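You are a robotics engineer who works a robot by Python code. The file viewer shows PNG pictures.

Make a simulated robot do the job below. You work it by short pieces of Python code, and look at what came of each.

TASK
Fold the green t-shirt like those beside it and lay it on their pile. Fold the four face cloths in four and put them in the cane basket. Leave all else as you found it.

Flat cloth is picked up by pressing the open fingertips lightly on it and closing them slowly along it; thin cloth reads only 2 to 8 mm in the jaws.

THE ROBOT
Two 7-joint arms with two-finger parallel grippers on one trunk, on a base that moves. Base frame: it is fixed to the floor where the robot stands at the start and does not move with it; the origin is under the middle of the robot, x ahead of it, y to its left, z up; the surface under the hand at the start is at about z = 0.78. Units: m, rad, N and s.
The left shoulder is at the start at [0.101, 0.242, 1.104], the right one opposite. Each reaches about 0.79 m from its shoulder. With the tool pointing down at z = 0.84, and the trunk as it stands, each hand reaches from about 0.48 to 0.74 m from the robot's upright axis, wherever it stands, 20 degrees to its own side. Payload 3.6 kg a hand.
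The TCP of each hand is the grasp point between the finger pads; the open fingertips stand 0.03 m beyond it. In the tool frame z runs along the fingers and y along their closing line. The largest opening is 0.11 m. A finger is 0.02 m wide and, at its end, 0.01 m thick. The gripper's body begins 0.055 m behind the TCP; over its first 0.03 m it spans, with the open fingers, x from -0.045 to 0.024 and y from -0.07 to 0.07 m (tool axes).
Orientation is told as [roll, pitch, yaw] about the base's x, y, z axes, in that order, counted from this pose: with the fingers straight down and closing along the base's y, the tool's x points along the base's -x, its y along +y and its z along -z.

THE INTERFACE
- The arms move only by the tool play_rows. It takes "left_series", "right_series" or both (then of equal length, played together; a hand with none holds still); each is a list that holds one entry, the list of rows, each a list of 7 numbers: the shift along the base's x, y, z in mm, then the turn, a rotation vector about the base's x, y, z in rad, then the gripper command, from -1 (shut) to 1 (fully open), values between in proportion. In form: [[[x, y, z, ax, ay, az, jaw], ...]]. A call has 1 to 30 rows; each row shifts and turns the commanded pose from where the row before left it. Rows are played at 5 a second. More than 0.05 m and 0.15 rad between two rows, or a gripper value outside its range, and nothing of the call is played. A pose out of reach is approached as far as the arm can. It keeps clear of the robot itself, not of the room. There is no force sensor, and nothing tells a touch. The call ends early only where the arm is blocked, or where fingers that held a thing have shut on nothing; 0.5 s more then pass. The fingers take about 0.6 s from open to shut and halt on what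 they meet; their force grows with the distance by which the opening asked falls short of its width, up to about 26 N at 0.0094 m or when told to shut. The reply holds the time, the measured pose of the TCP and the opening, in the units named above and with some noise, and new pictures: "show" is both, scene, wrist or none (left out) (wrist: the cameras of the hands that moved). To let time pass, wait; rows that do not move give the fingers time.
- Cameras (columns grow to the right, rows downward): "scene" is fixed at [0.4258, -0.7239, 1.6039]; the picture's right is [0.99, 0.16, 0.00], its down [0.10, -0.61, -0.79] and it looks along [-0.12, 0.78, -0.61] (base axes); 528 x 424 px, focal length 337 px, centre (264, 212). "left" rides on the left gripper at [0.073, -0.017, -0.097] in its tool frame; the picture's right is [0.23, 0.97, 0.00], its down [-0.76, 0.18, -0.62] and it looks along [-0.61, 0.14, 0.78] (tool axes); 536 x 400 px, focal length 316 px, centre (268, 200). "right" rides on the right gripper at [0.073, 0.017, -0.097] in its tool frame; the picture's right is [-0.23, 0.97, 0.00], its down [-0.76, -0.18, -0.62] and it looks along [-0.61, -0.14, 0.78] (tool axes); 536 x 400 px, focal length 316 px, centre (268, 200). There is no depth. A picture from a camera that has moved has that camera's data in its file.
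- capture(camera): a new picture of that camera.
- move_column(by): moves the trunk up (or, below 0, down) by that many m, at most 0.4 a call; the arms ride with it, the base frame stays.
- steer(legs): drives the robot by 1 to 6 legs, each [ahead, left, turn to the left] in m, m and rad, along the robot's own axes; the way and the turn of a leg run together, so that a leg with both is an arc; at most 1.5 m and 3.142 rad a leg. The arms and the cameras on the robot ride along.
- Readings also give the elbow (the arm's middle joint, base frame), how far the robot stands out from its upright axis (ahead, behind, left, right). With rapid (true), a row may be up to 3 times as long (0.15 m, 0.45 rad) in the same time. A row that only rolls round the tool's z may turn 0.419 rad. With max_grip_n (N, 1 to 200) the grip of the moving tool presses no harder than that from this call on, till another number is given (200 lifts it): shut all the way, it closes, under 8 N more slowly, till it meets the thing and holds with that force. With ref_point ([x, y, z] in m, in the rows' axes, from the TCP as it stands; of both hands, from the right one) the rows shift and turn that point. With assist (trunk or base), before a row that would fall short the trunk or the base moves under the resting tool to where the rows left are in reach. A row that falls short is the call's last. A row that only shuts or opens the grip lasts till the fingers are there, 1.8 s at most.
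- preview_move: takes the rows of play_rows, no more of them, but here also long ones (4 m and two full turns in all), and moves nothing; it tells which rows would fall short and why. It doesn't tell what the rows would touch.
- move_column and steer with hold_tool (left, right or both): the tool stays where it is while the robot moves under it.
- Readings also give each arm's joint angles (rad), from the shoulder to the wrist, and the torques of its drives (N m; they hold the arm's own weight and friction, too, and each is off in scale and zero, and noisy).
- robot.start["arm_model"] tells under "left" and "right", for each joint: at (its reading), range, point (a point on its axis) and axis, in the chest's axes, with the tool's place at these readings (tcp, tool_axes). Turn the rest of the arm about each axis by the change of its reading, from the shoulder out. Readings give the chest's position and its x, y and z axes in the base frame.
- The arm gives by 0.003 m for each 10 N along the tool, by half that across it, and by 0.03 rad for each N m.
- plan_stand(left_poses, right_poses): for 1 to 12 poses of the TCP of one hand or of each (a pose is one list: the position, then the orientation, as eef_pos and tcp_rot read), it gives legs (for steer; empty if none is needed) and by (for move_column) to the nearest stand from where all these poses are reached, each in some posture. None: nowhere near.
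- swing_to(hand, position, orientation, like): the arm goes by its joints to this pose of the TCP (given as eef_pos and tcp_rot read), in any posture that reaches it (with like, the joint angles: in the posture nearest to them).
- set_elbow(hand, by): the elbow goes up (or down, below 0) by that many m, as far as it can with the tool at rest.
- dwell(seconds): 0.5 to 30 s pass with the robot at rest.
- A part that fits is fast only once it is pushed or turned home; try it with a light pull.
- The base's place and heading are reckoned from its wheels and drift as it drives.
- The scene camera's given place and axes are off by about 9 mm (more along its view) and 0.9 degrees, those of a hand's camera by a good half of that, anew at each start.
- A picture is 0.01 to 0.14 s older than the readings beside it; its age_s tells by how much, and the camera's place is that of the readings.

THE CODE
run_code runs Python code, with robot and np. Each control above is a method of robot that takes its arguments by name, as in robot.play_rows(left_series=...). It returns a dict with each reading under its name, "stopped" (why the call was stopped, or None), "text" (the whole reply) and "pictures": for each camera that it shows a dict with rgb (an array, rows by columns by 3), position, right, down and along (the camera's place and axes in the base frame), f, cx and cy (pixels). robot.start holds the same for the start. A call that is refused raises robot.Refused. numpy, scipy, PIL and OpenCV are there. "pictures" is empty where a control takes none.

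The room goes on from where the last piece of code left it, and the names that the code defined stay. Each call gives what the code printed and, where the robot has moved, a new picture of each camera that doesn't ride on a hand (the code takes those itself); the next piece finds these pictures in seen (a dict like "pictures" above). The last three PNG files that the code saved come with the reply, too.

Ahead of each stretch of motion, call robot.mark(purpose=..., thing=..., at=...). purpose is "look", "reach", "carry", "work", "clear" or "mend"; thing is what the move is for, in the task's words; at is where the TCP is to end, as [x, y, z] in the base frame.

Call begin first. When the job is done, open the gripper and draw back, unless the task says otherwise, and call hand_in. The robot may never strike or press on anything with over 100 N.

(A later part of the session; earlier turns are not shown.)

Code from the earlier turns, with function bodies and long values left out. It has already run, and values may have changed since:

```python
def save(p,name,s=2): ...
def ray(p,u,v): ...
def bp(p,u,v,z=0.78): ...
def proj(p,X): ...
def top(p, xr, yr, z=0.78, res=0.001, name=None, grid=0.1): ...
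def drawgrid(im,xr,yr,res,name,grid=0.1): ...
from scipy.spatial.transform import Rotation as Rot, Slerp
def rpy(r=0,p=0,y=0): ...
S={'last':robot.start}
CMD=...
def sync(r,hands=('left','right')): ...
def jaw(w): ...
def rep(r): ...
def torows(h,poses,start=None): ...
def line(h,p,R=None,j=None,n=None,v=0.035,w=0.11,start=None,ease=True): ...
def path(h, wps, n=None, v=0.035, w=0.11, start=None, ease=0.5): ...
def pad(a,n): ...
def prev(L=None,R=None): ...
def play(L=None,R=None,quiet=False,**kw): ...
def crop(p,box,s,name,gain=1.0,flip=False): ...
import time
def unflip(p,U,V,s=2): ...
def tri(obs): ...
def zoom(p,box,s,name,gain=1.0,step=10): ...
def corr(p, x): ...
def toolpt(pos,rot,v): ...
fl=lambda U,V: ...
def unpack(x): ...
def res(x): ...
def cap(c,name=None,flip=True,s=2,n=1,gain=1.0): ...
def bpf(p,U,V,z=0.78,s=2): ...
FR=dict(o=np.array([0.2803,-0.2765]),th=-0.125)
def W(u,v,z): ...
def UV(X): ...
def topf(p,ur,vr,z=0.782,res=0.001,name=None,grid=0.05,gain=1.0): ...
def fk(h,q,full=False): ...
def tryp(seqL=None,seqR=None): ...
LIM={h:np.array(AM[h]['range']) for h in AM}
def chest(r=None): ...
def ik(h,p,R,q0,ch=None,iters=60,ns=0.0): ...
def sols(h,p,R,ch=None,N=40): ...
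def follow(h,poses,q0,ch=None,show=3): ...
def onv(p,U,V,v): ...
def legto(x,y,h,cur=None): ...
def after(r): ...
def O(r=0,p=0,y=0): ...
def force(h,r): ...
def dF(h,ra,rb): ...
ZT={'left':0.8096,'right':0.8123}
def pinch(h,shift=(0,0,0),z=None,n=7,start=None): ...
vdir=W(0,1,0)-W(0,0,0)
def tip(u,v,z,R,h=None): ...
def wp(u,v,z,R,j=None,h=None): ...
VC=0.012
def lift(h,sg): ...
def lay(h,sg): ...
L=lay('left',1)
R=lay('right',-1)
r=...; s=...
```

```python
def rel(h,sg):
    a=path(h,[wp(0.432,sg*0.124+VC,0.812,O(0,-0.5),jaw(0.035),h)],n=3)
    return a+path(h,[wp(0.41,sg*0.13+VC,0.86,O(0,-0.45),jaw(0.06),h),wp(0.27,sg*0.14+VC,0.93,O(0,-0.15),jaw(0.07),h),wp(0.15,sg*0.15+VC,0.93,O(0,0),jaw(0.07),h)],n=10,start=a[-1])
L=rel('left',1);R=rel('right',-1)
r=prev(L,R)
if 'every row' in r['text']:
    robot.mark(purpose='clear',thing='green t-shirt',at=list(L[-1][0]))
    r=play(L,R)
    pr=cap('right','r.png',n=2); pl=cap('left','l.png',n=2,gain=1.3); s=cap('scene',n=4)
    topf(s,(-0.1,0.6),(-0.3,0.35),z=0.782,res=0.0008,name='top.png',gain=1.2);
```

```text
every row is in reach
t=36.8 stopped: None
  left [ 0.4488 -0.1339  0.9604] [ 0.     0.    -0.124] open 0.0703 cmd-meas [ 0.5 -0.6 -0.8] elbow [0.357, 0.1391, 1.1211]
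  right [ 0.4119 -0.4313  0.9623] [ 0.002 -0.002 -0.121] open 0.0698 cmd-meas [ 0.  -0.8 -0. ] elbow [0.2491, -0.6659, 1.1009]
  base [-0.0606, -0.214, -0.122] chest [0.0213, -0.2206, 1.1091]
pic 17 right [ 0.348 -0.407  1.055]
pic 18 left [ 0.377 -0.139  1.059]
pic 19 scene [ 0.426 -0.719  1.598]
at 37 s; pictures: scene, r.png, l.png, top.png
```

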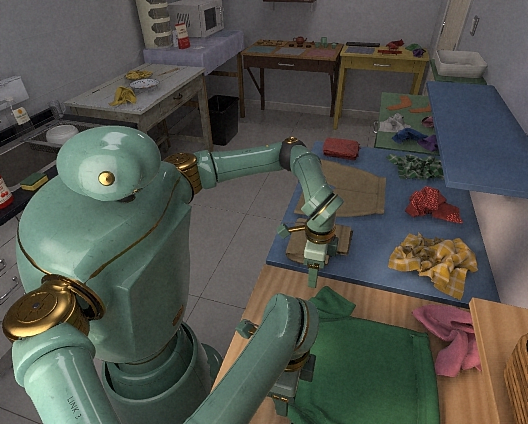

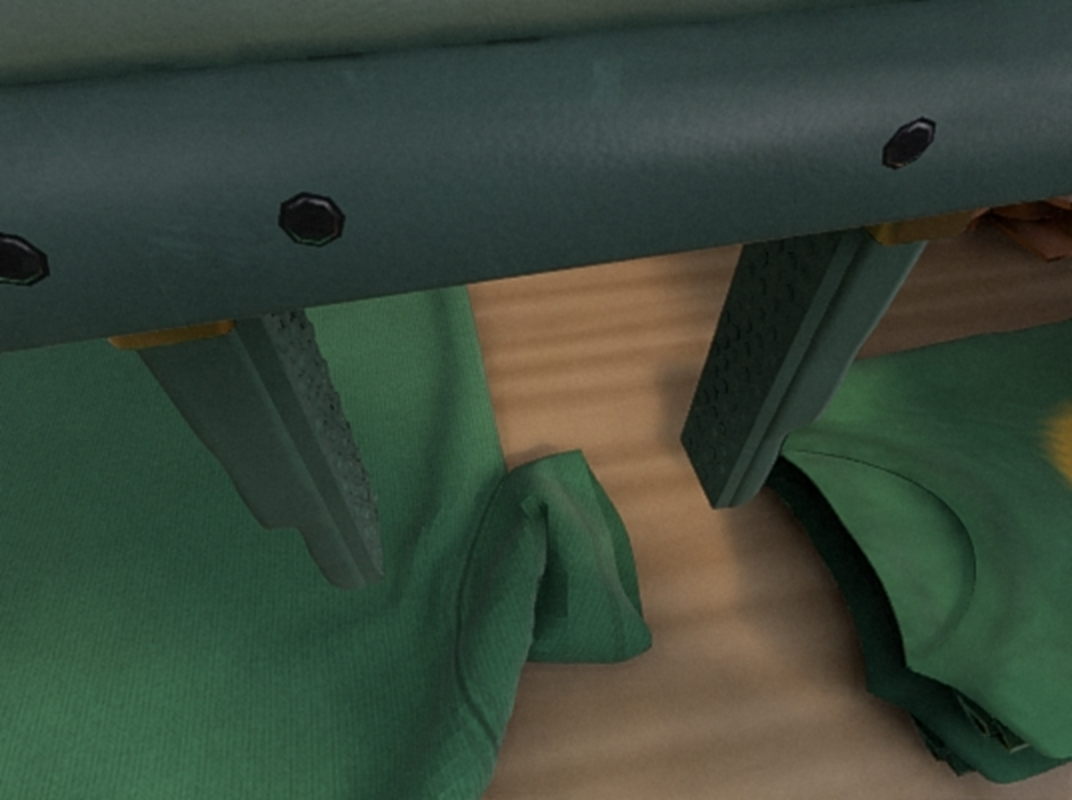

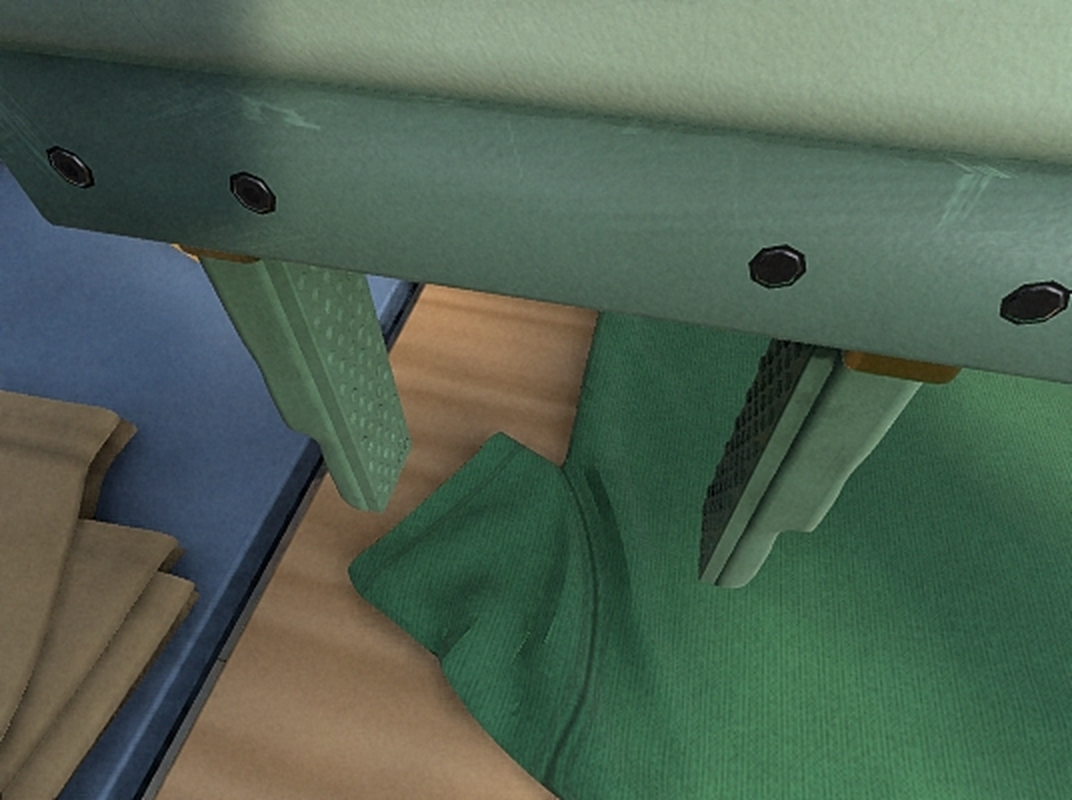

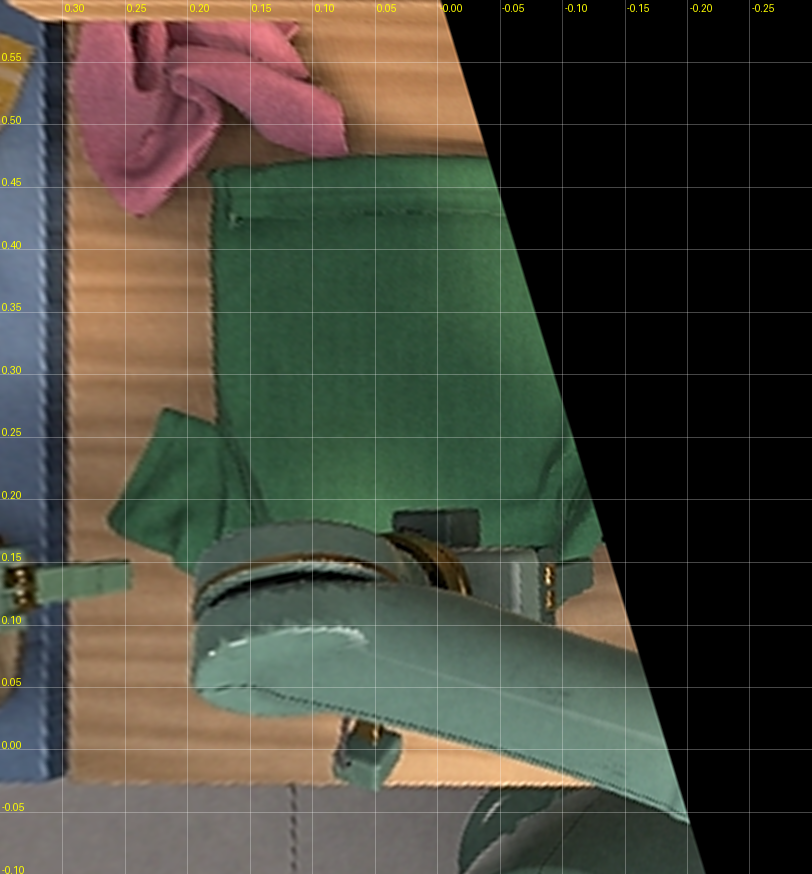

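```python
def drag(h,sg):
    a=path(h,[wp(0.135,sg*0.102+VC,0.81,O(),jaw(0.04),h),wp(0.133,sg*0.10+VC,0.779,O(),jaw(0.04),h)],n=7)
    a+=[a[-1]]
    return a+line(h,tip(0.043,sg*0.10+VC,0.779,O(),h),start=a[-1],n=8)
L=drag('left',1);R=drag('right',-1)
r=prev(L,R)
if 'every row' in r['text']:
    robot.mark(purpose='work',thing='slide the green t-shirt into place for folding',at=list(L[-1][0]))
    r=play(L,R)
    pr=cap('right','r.png',n=2); pl=cap('left','l.png',n=2,gain=1.3); s=cap('scene',n=4)
    topf(s,(-0.1,0.6),(-0.3,0.35),z=0.782,res=0.0008,name='top.png',gain=1.2);
```

```text
every row is in reach
t=40.3 stopped: None
  left [ 0.3368 -0.1709  0.8098] [ 0.    -0.002 -0.124] open 0.0383 cmd-meas [ 0.1  0.2 -1.2] elbow [0.3549, 0.1172, 1.0239]
  right [ 0.3128 -0.3685  0.8138] [-0.005 -0.007 -0.124] open 0.04 cmd-meas [-0.8 -0.7 -2.5] elbow [0.24, -0.6479, 0.9979]
  base [-0.0606, -0.214, -0.122] chest [0.0209, -0.2205, 1.109]
pic 20 right [ 0.249 -0.343  0.906]
pic 21 left [ 0.265 -0.176  0.909]
pic 22 scene [ 0.426 -0.719  1.598]
at 40 s; pictures: scene, r.png, l.png, top.png
```

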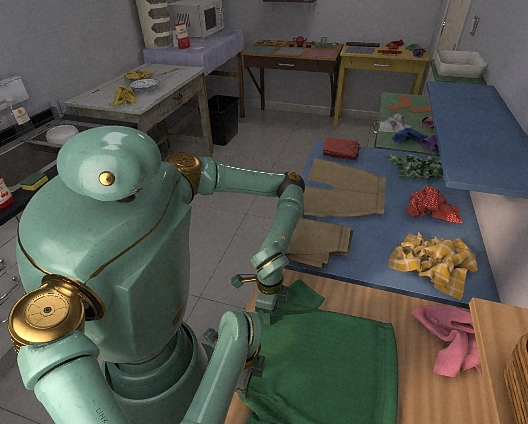

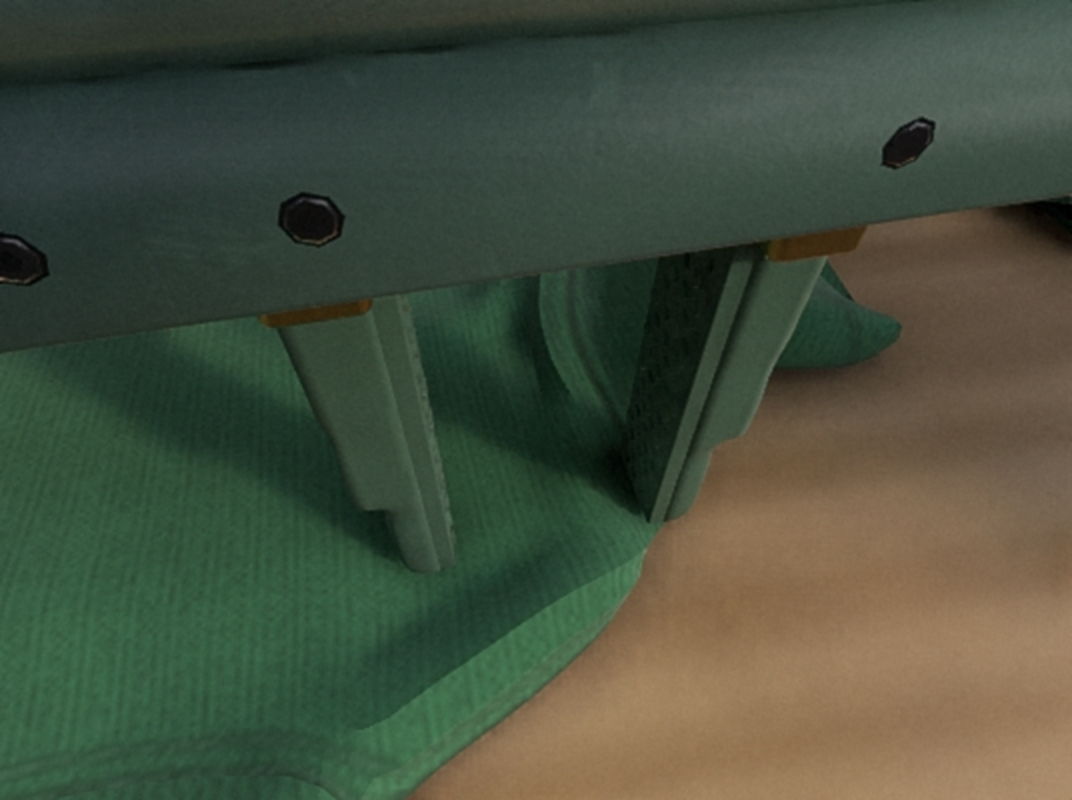

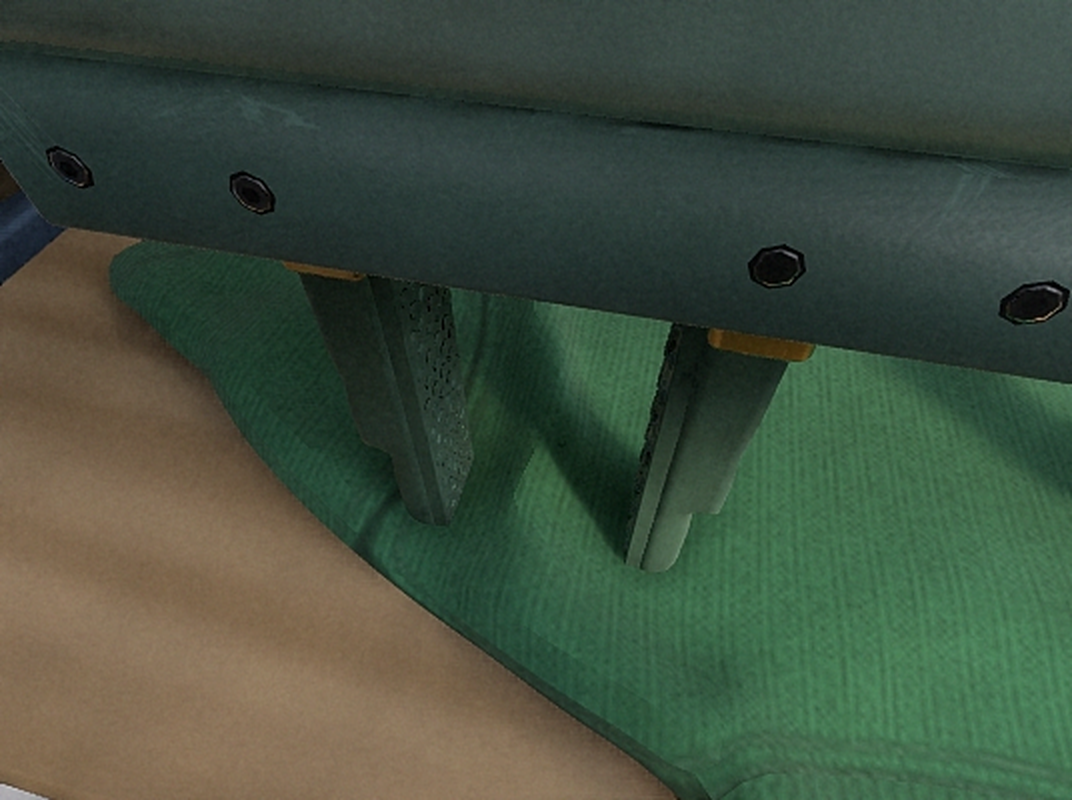

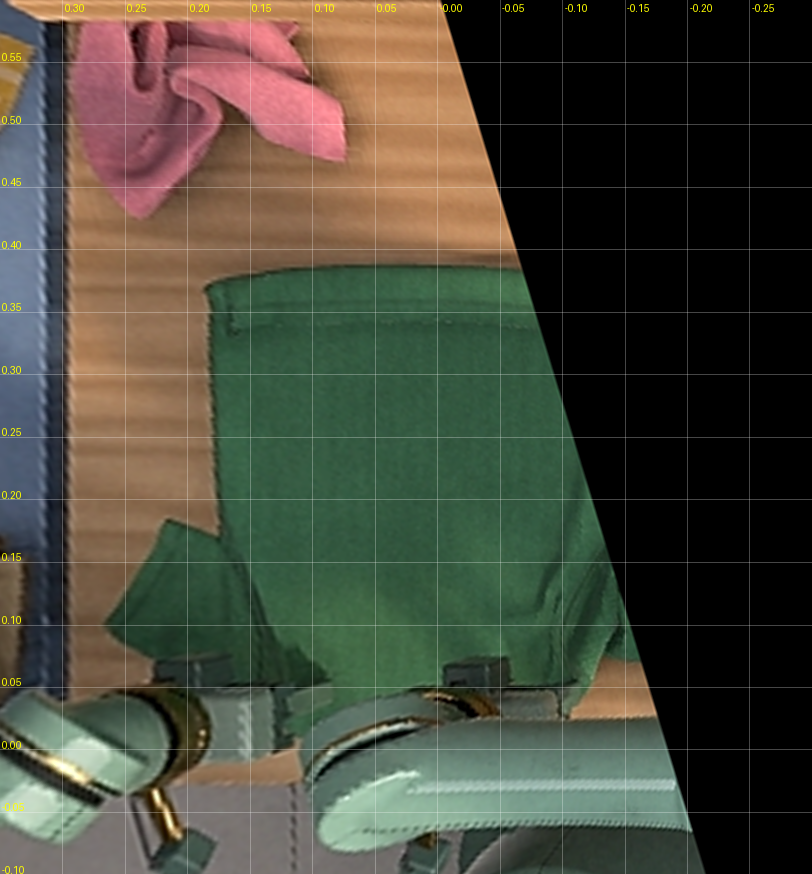

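```python
VC=0.016
def up(h,sg): return path(h,[wp(0.06,sg*0.10+VC,0.81,O(),jaw(0.045),h),wp(0.14,sg*0.105+VC,0.84,O(),jaw(0.06),h),wp(0.22,sg*0.105+VC,0.84,O(),jaw(0.07),h)],n=7)
robot.mark(purpose='reach',thing='turned-over hem of the green t-shirt',at=list(W(0.32,0.105+VC,0.81)))
r=play(up('left',1),up('right',-1),quiet=True)
b=W(-0.27,0.02,0)
r=robot.steer(legs=[legto(b[0],b[1],FR['th'])]); after(r)
def pl_(h,sg):
    a=path(h,[wp(0.318,sg*0.105+VC,0.80,O(),jaw(0.07),h),wp(0.319,sg*0.105+VC,0.784,O(),jaw(0.07),h)],n=4)
    return a+line(h,tip(0.425,sg*0.105+VC,0.784,O(),h),start=a[-1],n=8)
r=prev(pl_('left',1),pl_('right',-1))
pr=cap('right','r.png',n=2); pl=cap('left','l.png',n=2,gain=1.3)
topf(pr,(0.25,0.5),(-0.25,0.05),z=0.784,res=0.0004,name='top.png',gain=1.3);
```

```text
t=44.2 stopped: None
  left [ 0.5888 -0.1955  0.8696] [ 0.002  0.    -0.129] open 0.0703 cmd-meas [0. 0. 0.] elbow [0.4511, 0.0601, 1.06]
  right [ 0.5623 -0.403   0.8714] [ 0.001  0.    -0.126] open 0.0709 cmd-meas [0. 0. 0.] elbow [0.3589, -0.609, 1.034]
  base [0.0145, -0.2225, -0.124] chest [0.0977, -0.2302, 1.108]
left hand would fall short: row 11, 12 (row 11: the arm is stretched; short by 0.006 m and 0.0 rad; the last pose is in reach with the trunk moved by -0.15 m; with assist the robot looks for a place from which the rows are in reach)
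right hand would fall short: row 12 (row 12: the arm is stretched; short by 0.009 m and 0.0 rad; the last pose is in reach with the trunk moved by -0.15 m; with assist the robot looks for a place from which the rows are in reach)
pic 23 right [ 0.499 -0.378  0.964]
pic 24 left [ 0.517 -0.201  0.969]
at 44 s; pictures: scene, r.png, l.png, top.png
```

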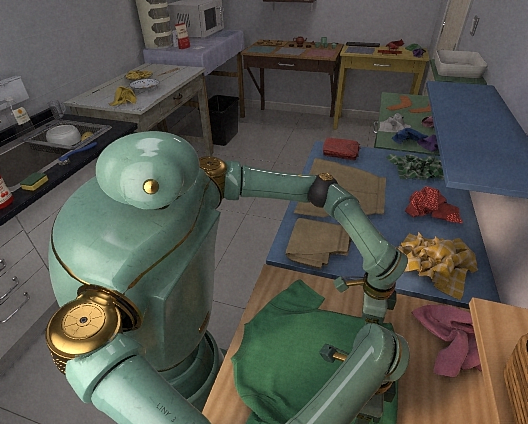

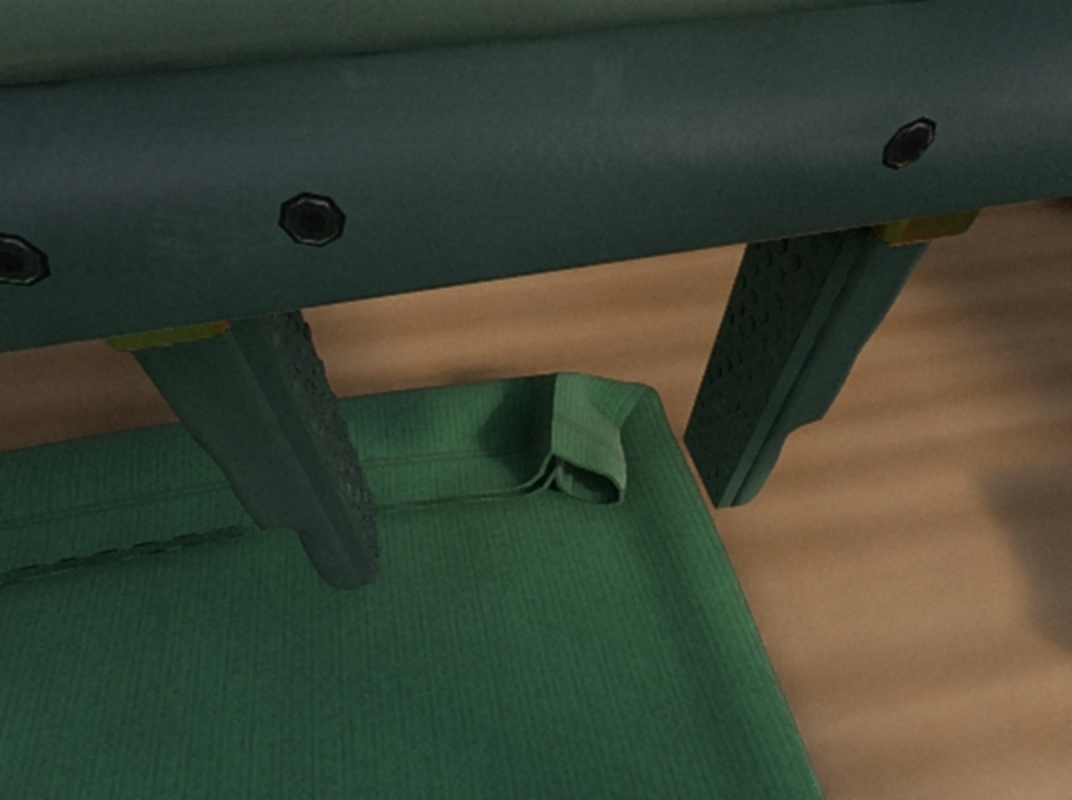

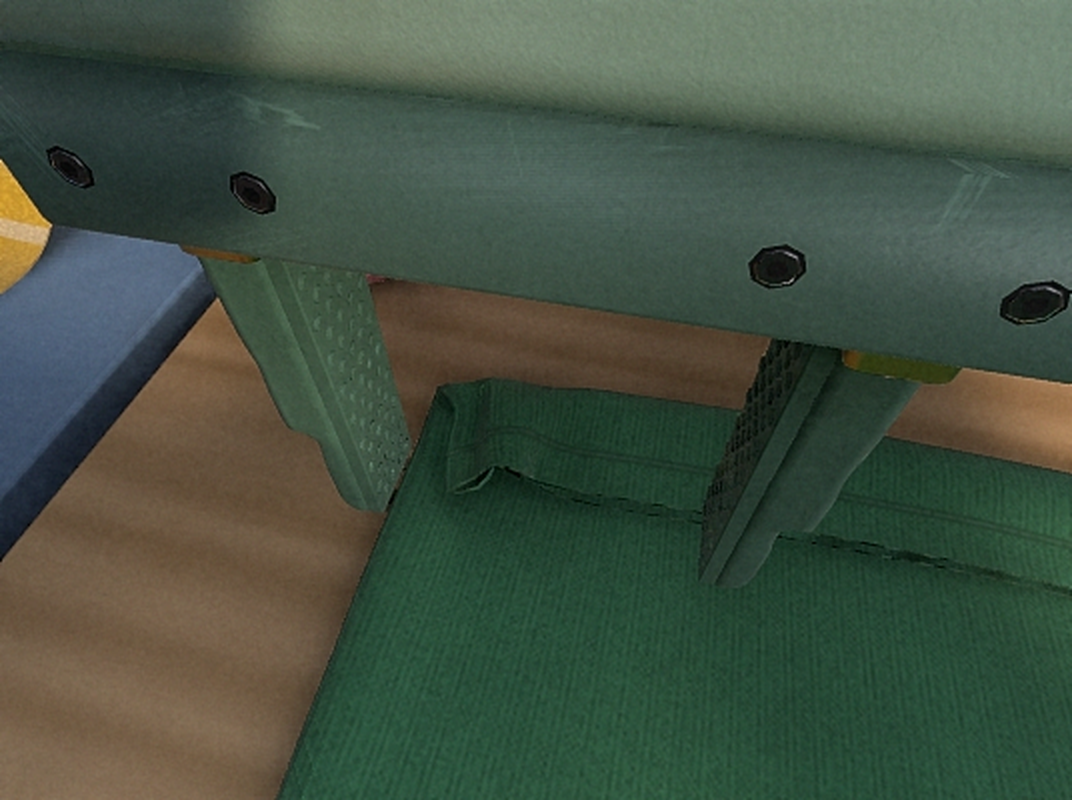

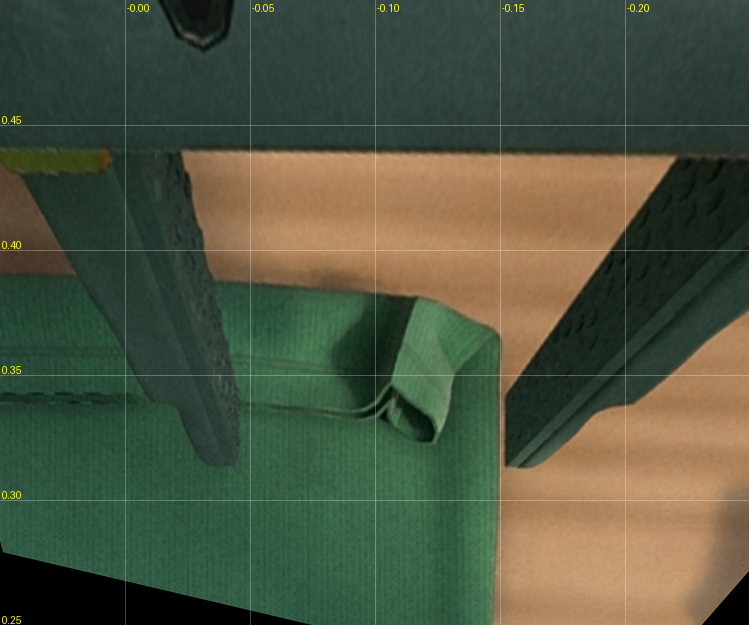

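```python
print(UV(bpf(pl,470,485,0.788)))
L=line('left',tip(0.306,0.112,0.779,O(),'left'),O(),n=4); R=line('right',tip(0.306,-0.073,0.779,O(),'right'),O(),n=4)
r=prev(L,R)
if 'every row' in r['text']:
    r=play(L,R)
    pr=cap('right','r.png',n=2); pl=cap('left','l.png',n=2,gain=1.3)
```

```text
[0.3279 0.1509 0.788 ]
every row is in reach
t=46.8 stopped: None
  left [ 0.597  -0.2033  0.8095] [ 0.002 -0.002 -0.129] open 0.0703 cmd-meas [ 0.9 -0.2 -0.9] elbow [0.446, 0.043, 1.0238]
  right [ 0.5736 -0.3874  0.8126] [ 0.005  0.003 -0.126] open 0.0698 cmd-meas [ 1.2  0.3 -1.3] elbow [0.3589, -0.5831, 1.0001]
  base [0.0141, -0.2224, -0.124] chest [0.0963, -0.2302, 1.1079]
pic 25 right [ 0.51  -0.363  0.905]
pic 26 left [ 0.525 -0.209  0.908]
at 47 s; pictures: scene, r.png, l.png
```

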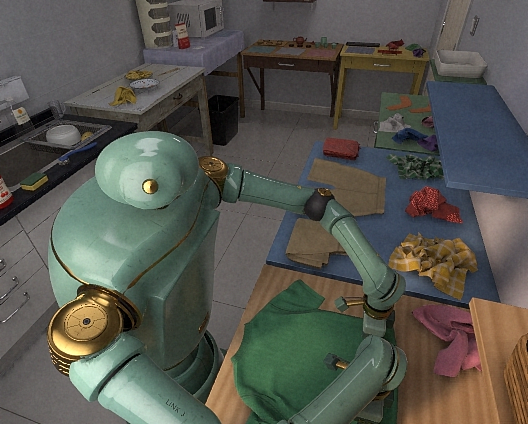

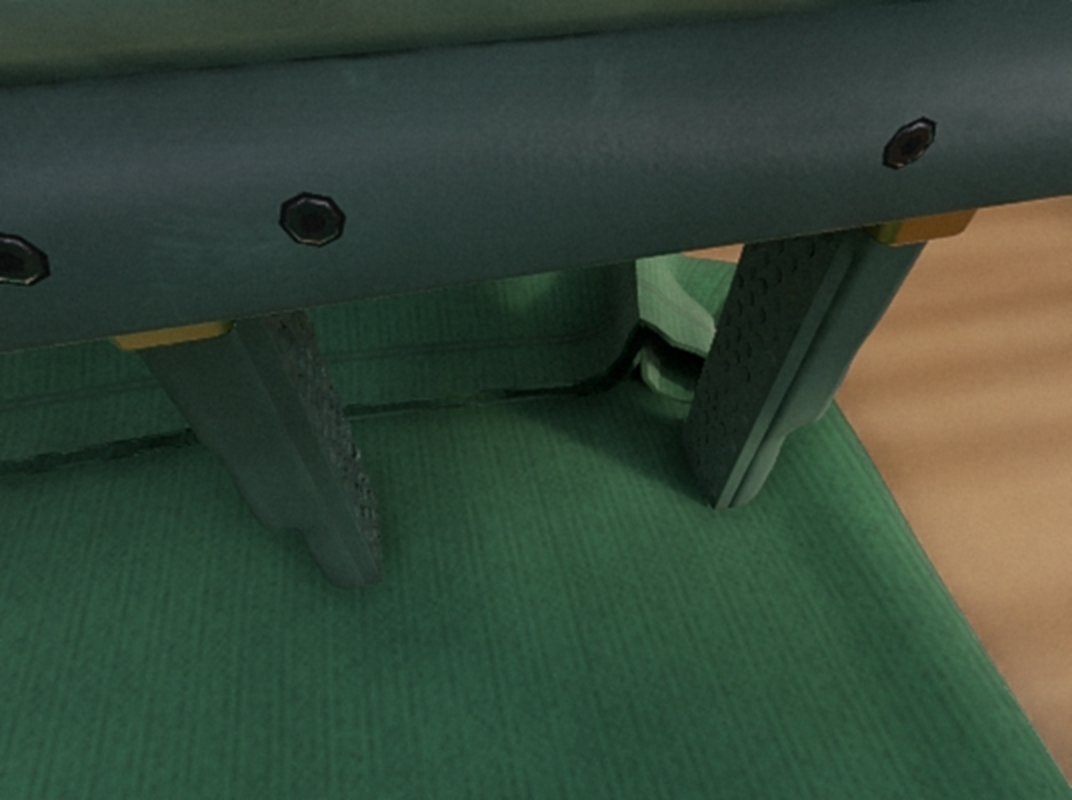

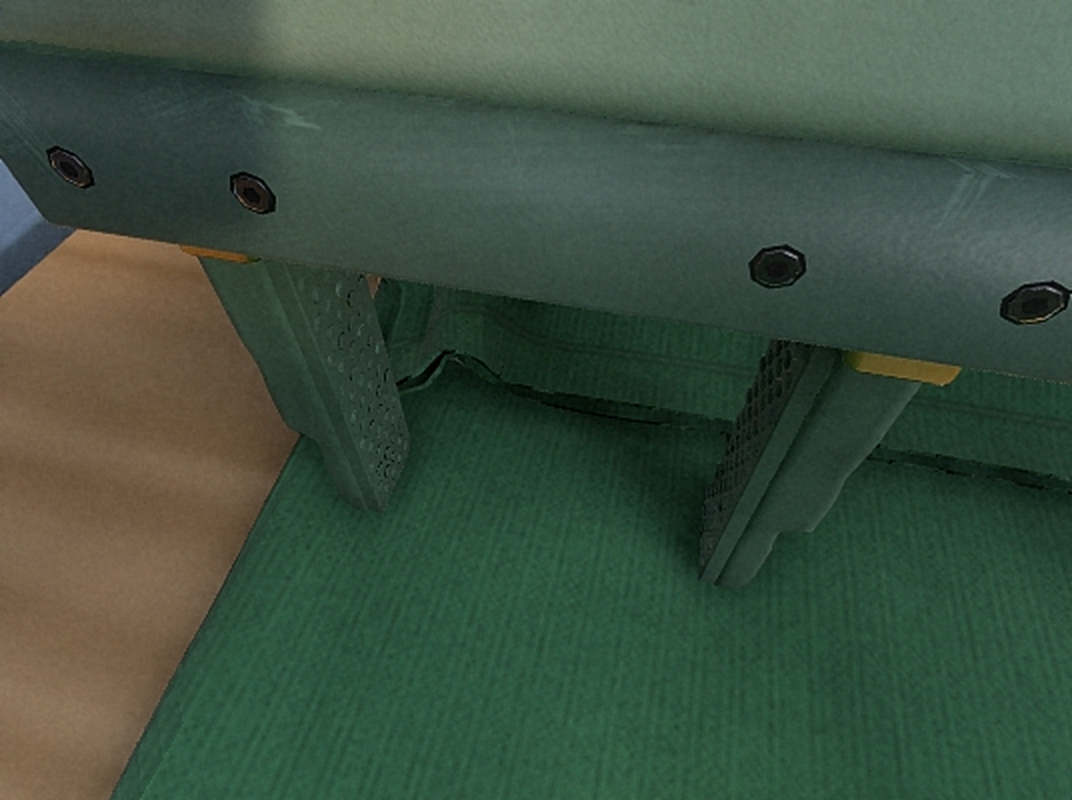

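```python
def plough(h,v0,v1):
    a=[wp(0.308,v0,0.7833,O(),jaw(0.07),h)]
    return a+path(h,[wp(0.385,(v0+v1)/2,0.7833,O(0,-0.01),jaw(0.07),h),wp(0.43,v1,0.7845,O(0,-0.13),jaw(0.07),h)],start=a[-1],n=12,ease=0.2)
L=plough('left',0.112,0.124); R=plough('right',-0.073,-0.088)
r=prev(L,R)
if 'every row' in r['text']:
    robot.mark(purpose='work',thing='smooth out the hem of the green t-shirt',at=list(L[-1][0]))
    r=play(L,R)
    pr=cap('right','r.png',n=2); pl=cap('left','l.png',n=2,gain=1.3); s=cap('scene',n=4)
    topf(s,(-0.1,0.6),(-0.3,0.35),z=0.782,res=0.0008,name='top.png',gain=1.2);
```

```text
every row is in reach
t=50.0 stopped: None
  left [ 0.7183 -0.2053  0.8138] [ 0.002 -0.131 -0.124] open 0.0703 cmd-meas [ 0.2 -1.3  0. ] elbow [0.4451, -0.0581, 1.0399]
  right [ 0.6909 -0.4171  0.8168] [ 0.003 -0.129 -0.128] open 0.0698 cmd-meas [ 1.2  0.2 -0.3] elbow [0.3891, -0.4961, 1.031]
  base [0.0141, -0.2224, -0.124] chest [0.0968, -0.2299, 1.1079]
pic 27 right [ 0.616 -0.391  0.9  ]
pic 28 left [ 0.635 -0.21   0.903]
pic 29 scene [ 0.426 -0.719  1.598]
at 50 s; pictures: scene, r.png, l.png, top.png
```

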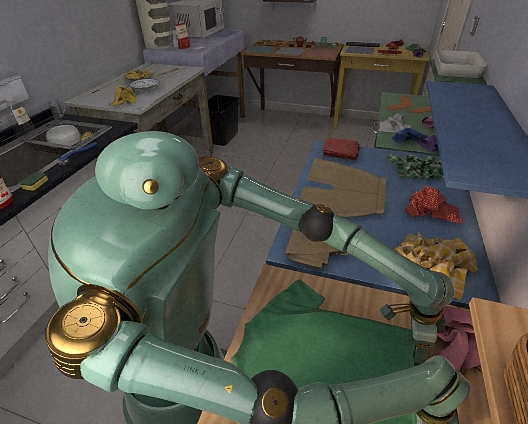

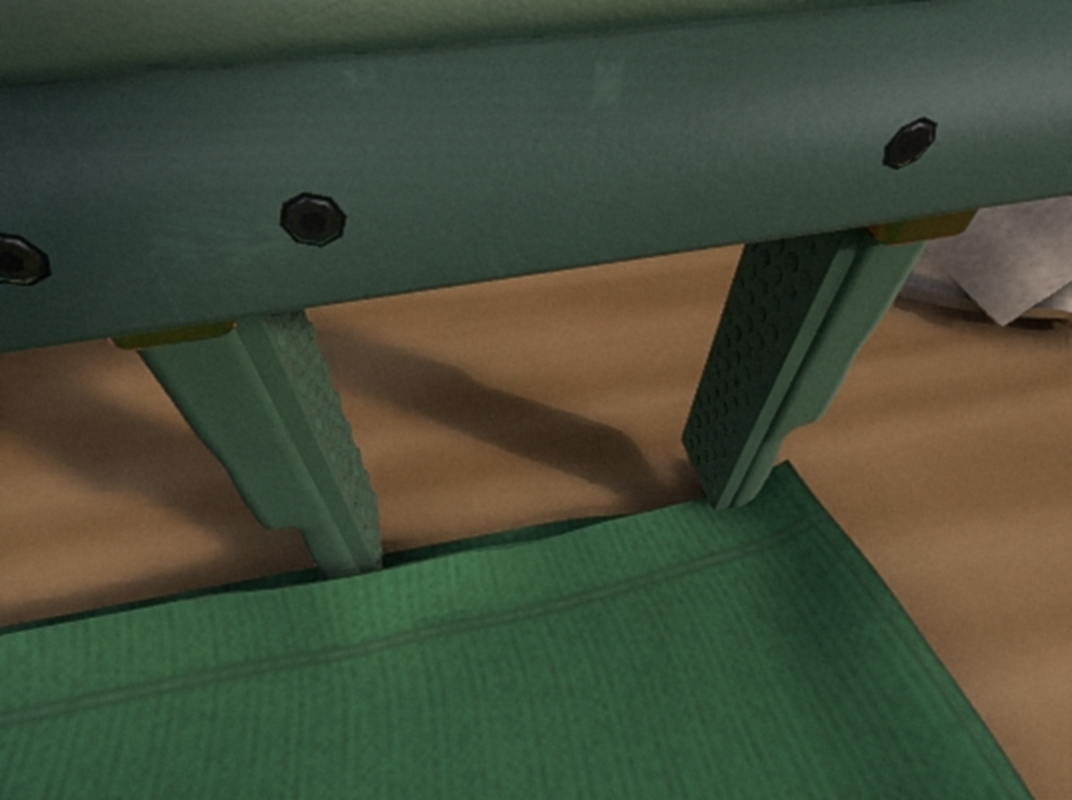

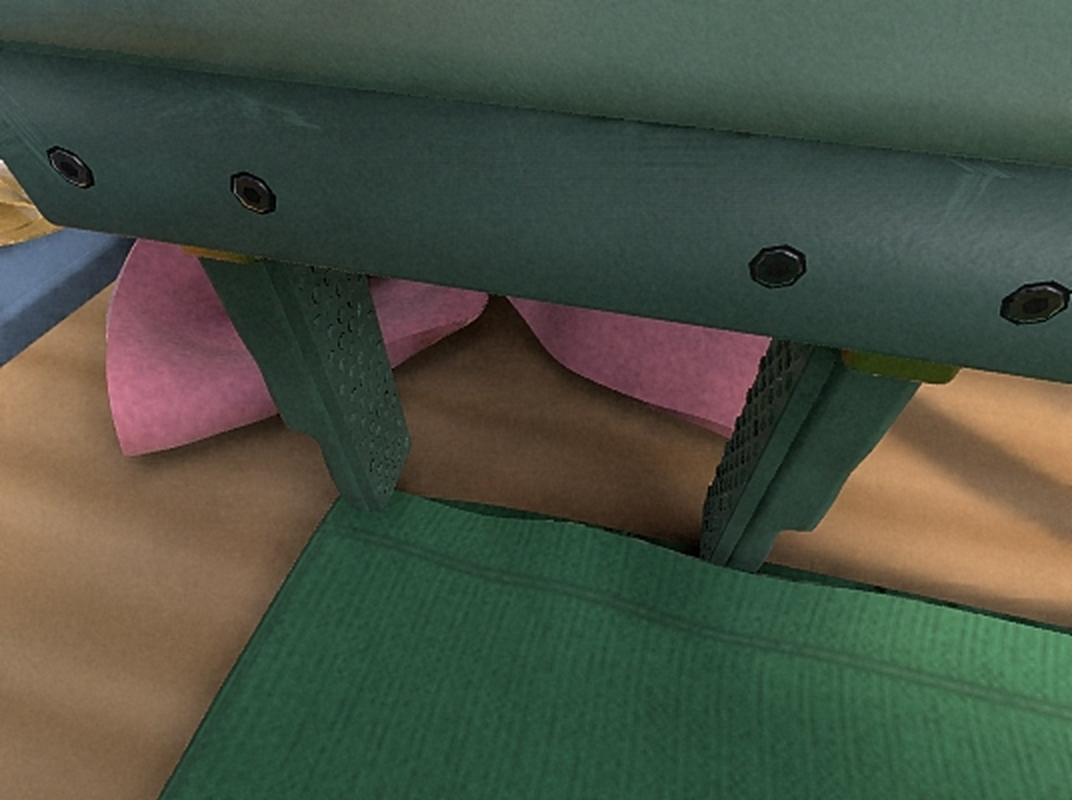

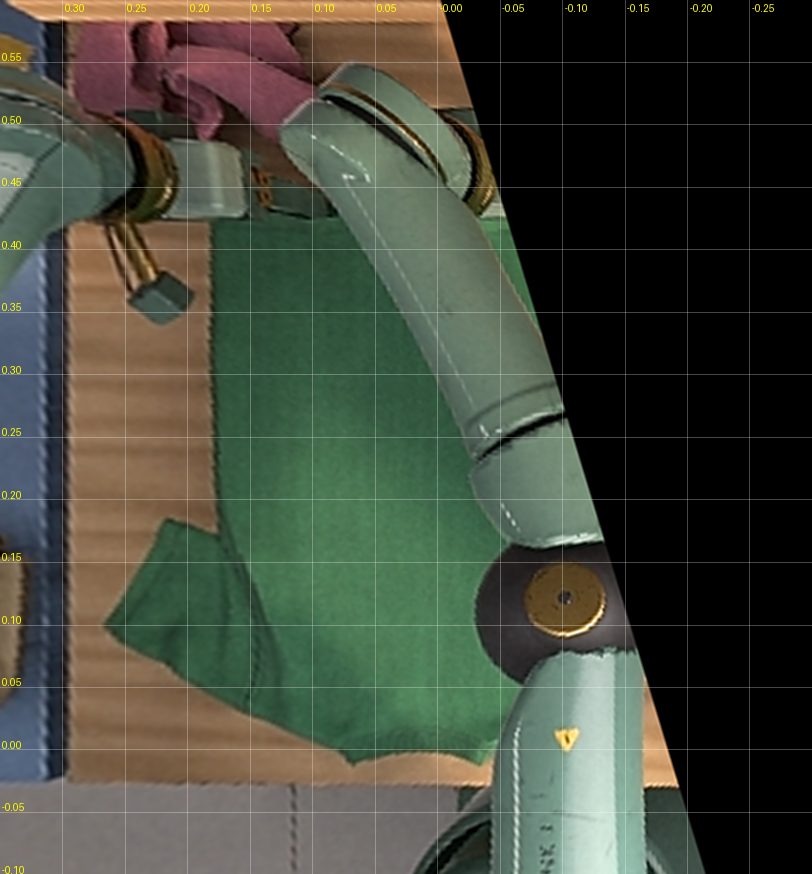

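```python
print(UV(bpf(pr,790,462,0.783)),UV(bpf(pl,335,497,0.783)))
def chest_at(bu,bv,hd,dz=0):
    b=W(bu,bv,0); Rz=Rot.from_euler('z',FR['th']+hd).as_matrix()
    return b+Rz@np.array([0.0862,0,1.108+dz]), Rz@Rot.from_euler('y',0.2292).as_matrix()
def segd(a,b,c,d):
    s=np.linspace(0,1,9)[:,None]; A=a+(b-a)*s; B=c+(d-c)*s
    return np.linalg.norm(A[:,None]-B[None],axis=2).min()
def caps(h,q,ch):
    c0,C=ch; t,Rr,pts,axs=fk(h,q,True); T=lambda x:C@x+c0
    tp=lambda v:T(t+Rr@np.array(v))
    return [(T(pts[1]),T(pts[3]),0.055),(T(pts[3]),T(pts[5]),0.05),(T(pts[5]),tp([0,0,-0.12]),0.06),(tp([-0.01,-0.045,-0.08]),tp([-0.01,0.045,-0.08]),0.037),(tp([0.073,0,-0.097]),tp([0.03,0,-0.13]),0.025),(tp([0,0,-0.05]),tp([0,0,0.02]),0.025)]
def clear(ql,qr,ch):
    A=caps('left',ql,ch);B=caps('right',qr,ch); c0,C=ch
    d=min(segd(a[0],a[1],b[0],b[1])-a[2]-b[2] for a in A for b in B)
    tr=(c0+C@np.array([0,0,-0.25]),c0+C@np.array([0,0,0.0]),0.15)
    d2=min(segd(a[0],a[1],tr[0],tr[1])-a[2]-tr[2] for a in A[1:]+B[1:])
    return d,d2
QN=np.array([1.5,0.5,-1.5,1.8,1.7,-1.8,1.8])
def evalstand(st,Ls,Rs):
    ch=chest_at(*st); ql=QN.copy(); qr=QN.copy(); worst=[0,9,9,9]
    for a,b in zip(Ls,Rs):
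        ql,el,_=ik('left',a[0],a[1],ql,ch,ns=0.003,iters=25); qr,er,_=ik('right',b[0],b[1],qr,ch,ns=0.003,iters=25)
        m=min(np.minimum(ql-LIM['left'][:,0],LIM['left'][:,1]-ql).min(),np.minimum(qr-LIM['right'][:,0],LIM['right'][:,1]-qr).min())
        d,d2=clear(ql,qr,ch); worst=[max(worst[0],el,er),min(worst[1],m),min(worst[2],d),min(worst[3],d2)]
        if worst[0]>0.01: break
    return np.array(worst)
import itertools
def flap(sg,pf,nr=0):
    A=[wp(0.41,0.018+sg*0.152,0.78,O(0,pf)),wp(0.41,0.018+sg*0.086,0.85,O(0,pf)),wp(0.41,0.018+sg*0.02,0.79,O(0,pf))]
    B=[wp(0.115,0.018+sg*0.225,0.78,O(0,0)),wp(0.115,0.018+sg*0.086,0.90,O(nr,0)),wp(0.115,0.018-sg*0.063,0.79,O(nr,0))]
    return A,B
t0=time.time()
for sg in (1,-1):
    A,B=flap(sg,-0.35); out=[]
    for far in ('left','right'):
        for bv in np.arange(-0.2,0.51,0.1):
            for hd in (-0.8,-0.55,-0.3,0,0.3,0.55,0.8):
                if (far=='left' and hd>0) or (far=='right' and hd<0): continue
                bu=-0.27 if bv<0.09 else -0.31
                w=evalstand((bu,bv,hd),*((A,B) if far=='left' else (B,A)))
                if w[0]<0.003: out.append((min(w[2],w[3]+0.02),far,round(bv,2),hd,w.round(3)))
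    out.sort(key=lambda a:-a[0]); print(sg)
    for o in out[:10]: print('  ',o[1:])
print(time.time()-t0)
```

```text
[ 0.43   -0.1494  0.783 ] [0.4223 0.1735 0.783 ]
1
   ('right', np.float64(-0.2), 0.8, array([0.   , 0.099, 0.089, 0.108]))
   ('right', np.float64(-0.1), 0.55, array([0.   , 0.14 , 0.074, 0.098]))
   ('left', np.float64(0.3), -0.55, array([0.002, 0.08 , 0.055, 0.111]))
   ('right', np.float64(0.0), 0.3, array([0.   , 0.131, 0.046, 0.08 ]))
   ('left', np.float64(0.2), -0.3, array([0.002, 0.104, 0.023, 0.114]))
-1
   ('right', np.float64(-0.2), 0.3, array([0.   , 0.186, 0.052, 0.09 ]))
   ('left', np.float64(0.0), -0.3, array([0.   , 0.014, 0.044, 0.071]))
   ('left', np.float64(-0.1), 0, array([ 0.   ,  0.054, -0.015,  0.065]))
1.9440972805023193
at 50 s; pictures: none, as the robot has not moved
```

```python
for sg,far in ((1,'right'),(-1,'left')):
    out=[]
    for pf in (-0.3,-0.42):
        A,B=flap(sg,pf)
        for bv in np.arange(-0.12,0.05,0.04):
            for hd in (0.3,0.4,0.5,0.6):
                st=(-0.27,0.018+sg*bv,sg*hd)
                w=evalstand(st,*((A,B) if far=='left' else (B,A)))
                if w[0]<0.001: out.append((min(w[2],w[3]+0.02)+0.2*w[1],pf,np.round(st,3),w.round(3)))
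    out.sort(key=lambda a:-a[0]); print(sg)
    for o in out[:8]: print('  ',o[1:])
def hypo(st,poses):
    # poses as they would be relative to the robot at stand st, put before the robot as it now stands
    x,y,h=S['last']['robot x, y, heading']; b=W(st[0],st[1],0); dR=Rot.from_euler('z',h-(FR['th']+st[2]))
    return [(dR.apply(np.array(p)-b)+np.array([x,y,0]),dR*R,-1 if j is None else j) for p,R,j in poses]
A,B=flap(1,-0.35)
for st in ((-0.27,-0.06,0.5),(-0.27,-0.02,0.4)):
    print(tryp(hypo(st,[wp(0.2,0.25,0.86,O())]+B),hypo(st,[wp(0.38,0,0.84,O(0,-0.3))]+A)))
```

```text
1
   (-0.42, array([-0.27 , -0.102,  0.5  ]), array([0.   , 0.206, 0.062, 0.097]))
   (-0.3, array([-0.27 , -0.102,  0.6  ]), array([0.   , 0.085, 0.083, 0.094]))
   (-0.3, array([-0.27 , -0.062,  0.4  ]), array([0.001, 0.171, 0.062, 0.093]))
   (-0.42, array([-0.27 , -0.062,  0.4  ]), array([0.   , 0.206, 0.054, 0.093]))
   (-0.3, array([-0.27 , -0.062,  0.5  ]), array([0.   , 0.086, 0.073, 0.092]))
   (-0.42, array([-0.27 , -0.102,  0.6  ]), array([0.   , 0.085, 0.072, 0.094]))
   (-0.42, array([-0.27 , -0.022,  0.3  ]), array([0.   , 0.201, 0.043, 0.088]))
   (-0.42, array([-0.27 , -0.062,  0.5  ]), array([0.   , 0.086, 0.063, 0.092]))
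-1
   (-0.42, array([-0.27 ,  0.138, -0.5  ]), array([0.   , 0.208, 0.063, 0.097]))
   (-0.3, array([-0.27 ,  0.138, -0.6  ]), array([0.   , 0.086, 0.083, 0.094]))
   (-0.3, array([-0.27 ,  0.098, -0.4  ]), array([0.001, 0.169, 0.062, 0.093]))
   (-0.42, array([-0.27 ,  0.098, -0.4  ]), array([0.   , 0.207, 0.054, 0.093]))
   (-0.3, array([-0.27 ,  0.098, -0.5  ]), array([0.   , 0.087, 0.073, 0.092]))
   (-0.42, array([-0.27 ,  0.138, -0.6  ]), array([0.   , 0.086, 0.072, 0.094]))
   (-0.42, array([-0.27 ,  0.058, -0.3  ]), array([0.   , 0.202, 0.043, 0.088]))
   (-0.42, array([-0.27 ,  0.098, -0.5  ]), array([0.   , 0.087, 0.063, 0.092]))
every row is in reach
every row is in reach
at 50 s; pictures: scene
```

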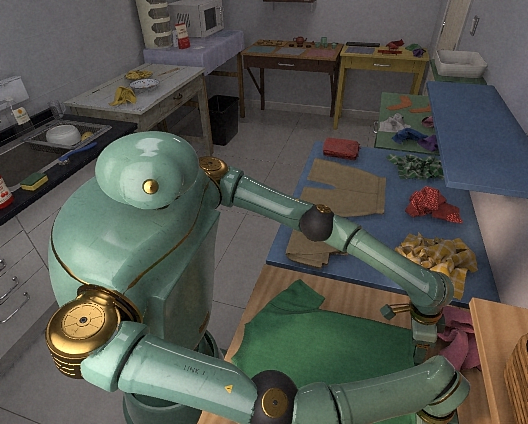

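```python
ST=(-0.27,-0.06,0.42)
JP=jaw(0.034)
tl,tr_=hypo(ST,[wp(0.10,0.235,0.86,O(),JP),wp(0.395,0.16,0.84,O(0,-0.35),JP)])
L=path('left',[wp(0.441,0.124,0.80,O(0,-0.25),jaw(0.07),'left'),wp(0.42,0.126,0.835,O(0,-0.25),jaw(0.065),'left'),tl],n=12)
R=path('right',[wp(0.441,-0.088,0.80,O(0,-0.25),jaw(0.07),'right'),wp(0.425,-0.085,0.83,O(0,-0.28,-0.05),jaw(0.065),'right'),tr_],n=9)
r=prev(L,R)
if 'every row' in r['text']:
    robot.mark(purpose='reach',thing='left side of the green t-shirt',at=list(W(0.115,0.235,0.81)))
    r=play(L,R,quiet=True)
    b=W(ST[0],ST[1],0)
    r=robot.steer(legs=[legto(b[0],b[1],FR['th']+ST[2])]); after(r)
    pr=cap('right','r.png',n=2); pl=cap('left','l.png',n=2,gain=1.3)
    a=topf(pr,(0.3,0.5),(0.0,0.3),z=0.782,res=0.0004,name='t1.png',gain=1.3,grid=0.025); a=topf(pl,(0.0,0.25),(0.05,0.35),z=0.782,res=0.0004,name='t2.png',gain=1.5,grid=0.025)
    s=cap('scene',n=4); topf(s,(-0.1,0.6),(-0.3,0.35),z=0.782,res=0.0008,name='top.png',gain=1.2);
```

```text
every row is in reach
t=54.9 stopped: None
  left [ 0.4073 -0.0498  0.8896] [ 0.002  0.    -0.113] open 0.0331 cmd-meas [0. 0. 0.] elbow [0.2439, 0.1892, 1.0819]
  right [ 0.6808 -0.1566  0.8686] [-0.004 -0.349 -0.11 ] open 0.0338 cmd-meas [0. 0. 0.] elbow [0.4661, -0.397, 1.042]
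  base [0.0097, -0.2993, 0.312] chest [0.0852, -0.2741, 1.1083]
pic 30 right [ 0.59  -0.129  0.933]
pic 31 left [ 0.336 -0.056  0.989]
pic 32 scene [ 0.426 -0.719  1.598]
at 55 s; pictures: scene, t1.png, t2.png, top.png
```

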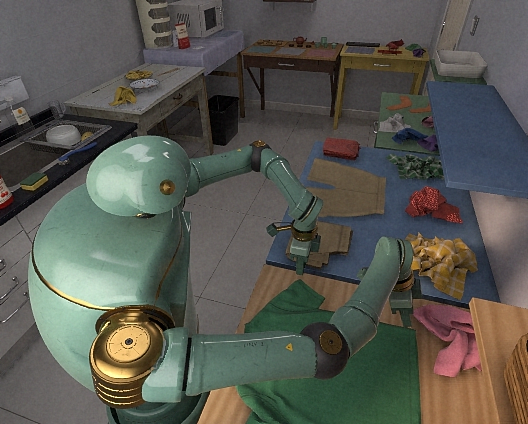

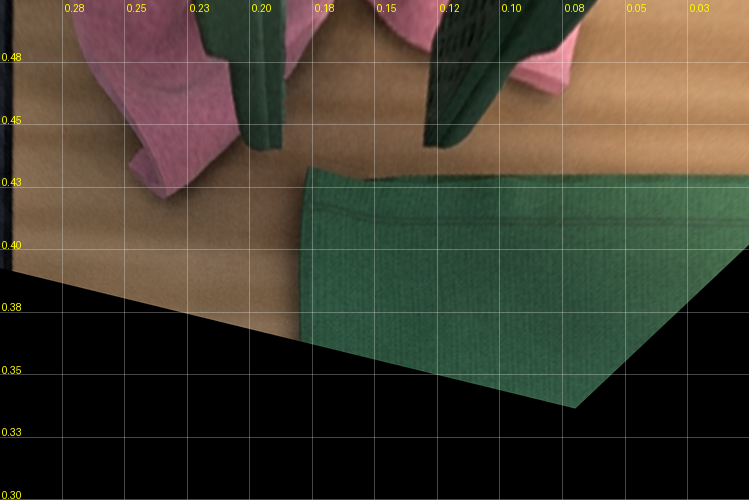

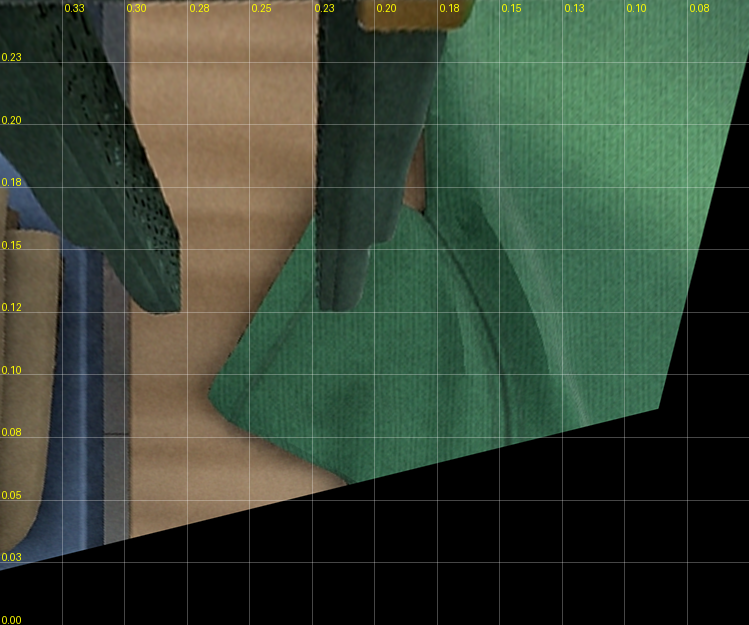

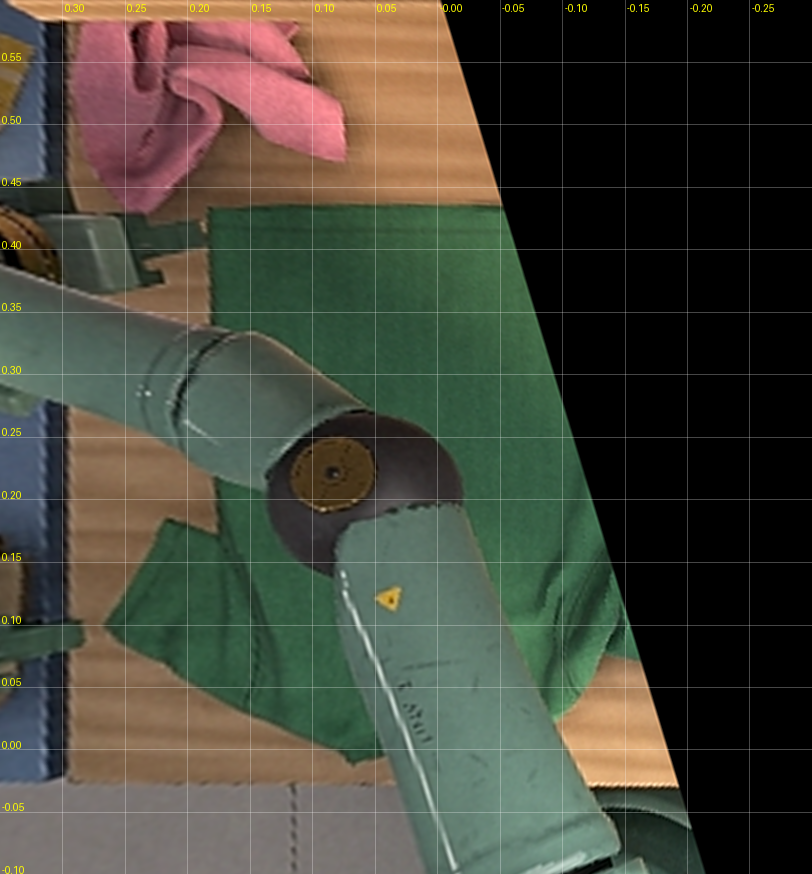

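```python
PF=-0.35
L=line('left',tip(0.105,0.238,0.7787,O(),'left'),O(),JP,n=5)
R=line('right',tip(0.415,0.160,0.782,O(0,PF),'right'),O(0,PF),JP,n=5)
r=prev(L,R)
if 'every row' in r['text']:
    r=play(L,R)
    pr=cap('right','r0.png',n=2)
    dl=(CMD['left']['p']-r['left_eef_pos'])[2]; dr=(CMD['right']['p']-r['right_eef_pos'])[2]
    if dl<-0.0005 and dr<-0.0005:
        robot.mark(purpose='work',thing='pinch the left side of the green t-shirt',at=list(W(0.105,0.222,0.81)))
        r=play(pinch('left',-0.015*vdir,z=r['left_eef_pos'][2]-0.0013,n=6),pinch('right',-0.015*vdir,z=r['right_eef_pos'][2]-0.0013,n=6))
    pr=cap('right','r.png',n=2); pl=cap('left','l.png',n=2,gain=1.3)
```

```text
every row is in reach
t=56.3 stopped: None
  left [ 0.4137 -0.054   0.8094] [ 0.002  0.004 -0.124] open 0.0331 cmd-meas [ 0.5  0.6 -1.1] elbow [0.2441, 0.178, 1.0288]
  right [ 0.7011 -0.1689  0.8133] [-0.002 -0.353 -0.122] open 0.0338 cmd-meas [ 0.7  0.7 -0.8] elbow [0.456, -0.386, 1.021]
  base [0.0096, -0.2992, 0.312] chest [0.0847, -0.2744, 1.1085]
pic 33 right [ 0.61  -0.14   0.878]
t=57.9 stopped: None
  left [ 0.4121 -0.069   0.8095] [ 0.     0.004 -0.124] open 0.0032 cmd-meas [ 0.2  0.7 -1.4] elbow [0.2509, 0.1699, 1.0281]
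  right [ 0.7    -0.1839  0.8129] [-0.004 -0.353 -0.122] open 0.0036 cmd-meas [-0.1  0.8 -0.9] elbow [0.4621, -0.407, 1.016]
  base [0.0096, -0.2992, 0.312] chest [0.0848, -0.2743, 1.1084]
pic 34 right [ 0.609 -0.155  0.877]
pic 35 left [ 0.341 -0.074  0.909]
at 58 s; pictures: scene, r0.png, r.png, l.png
```

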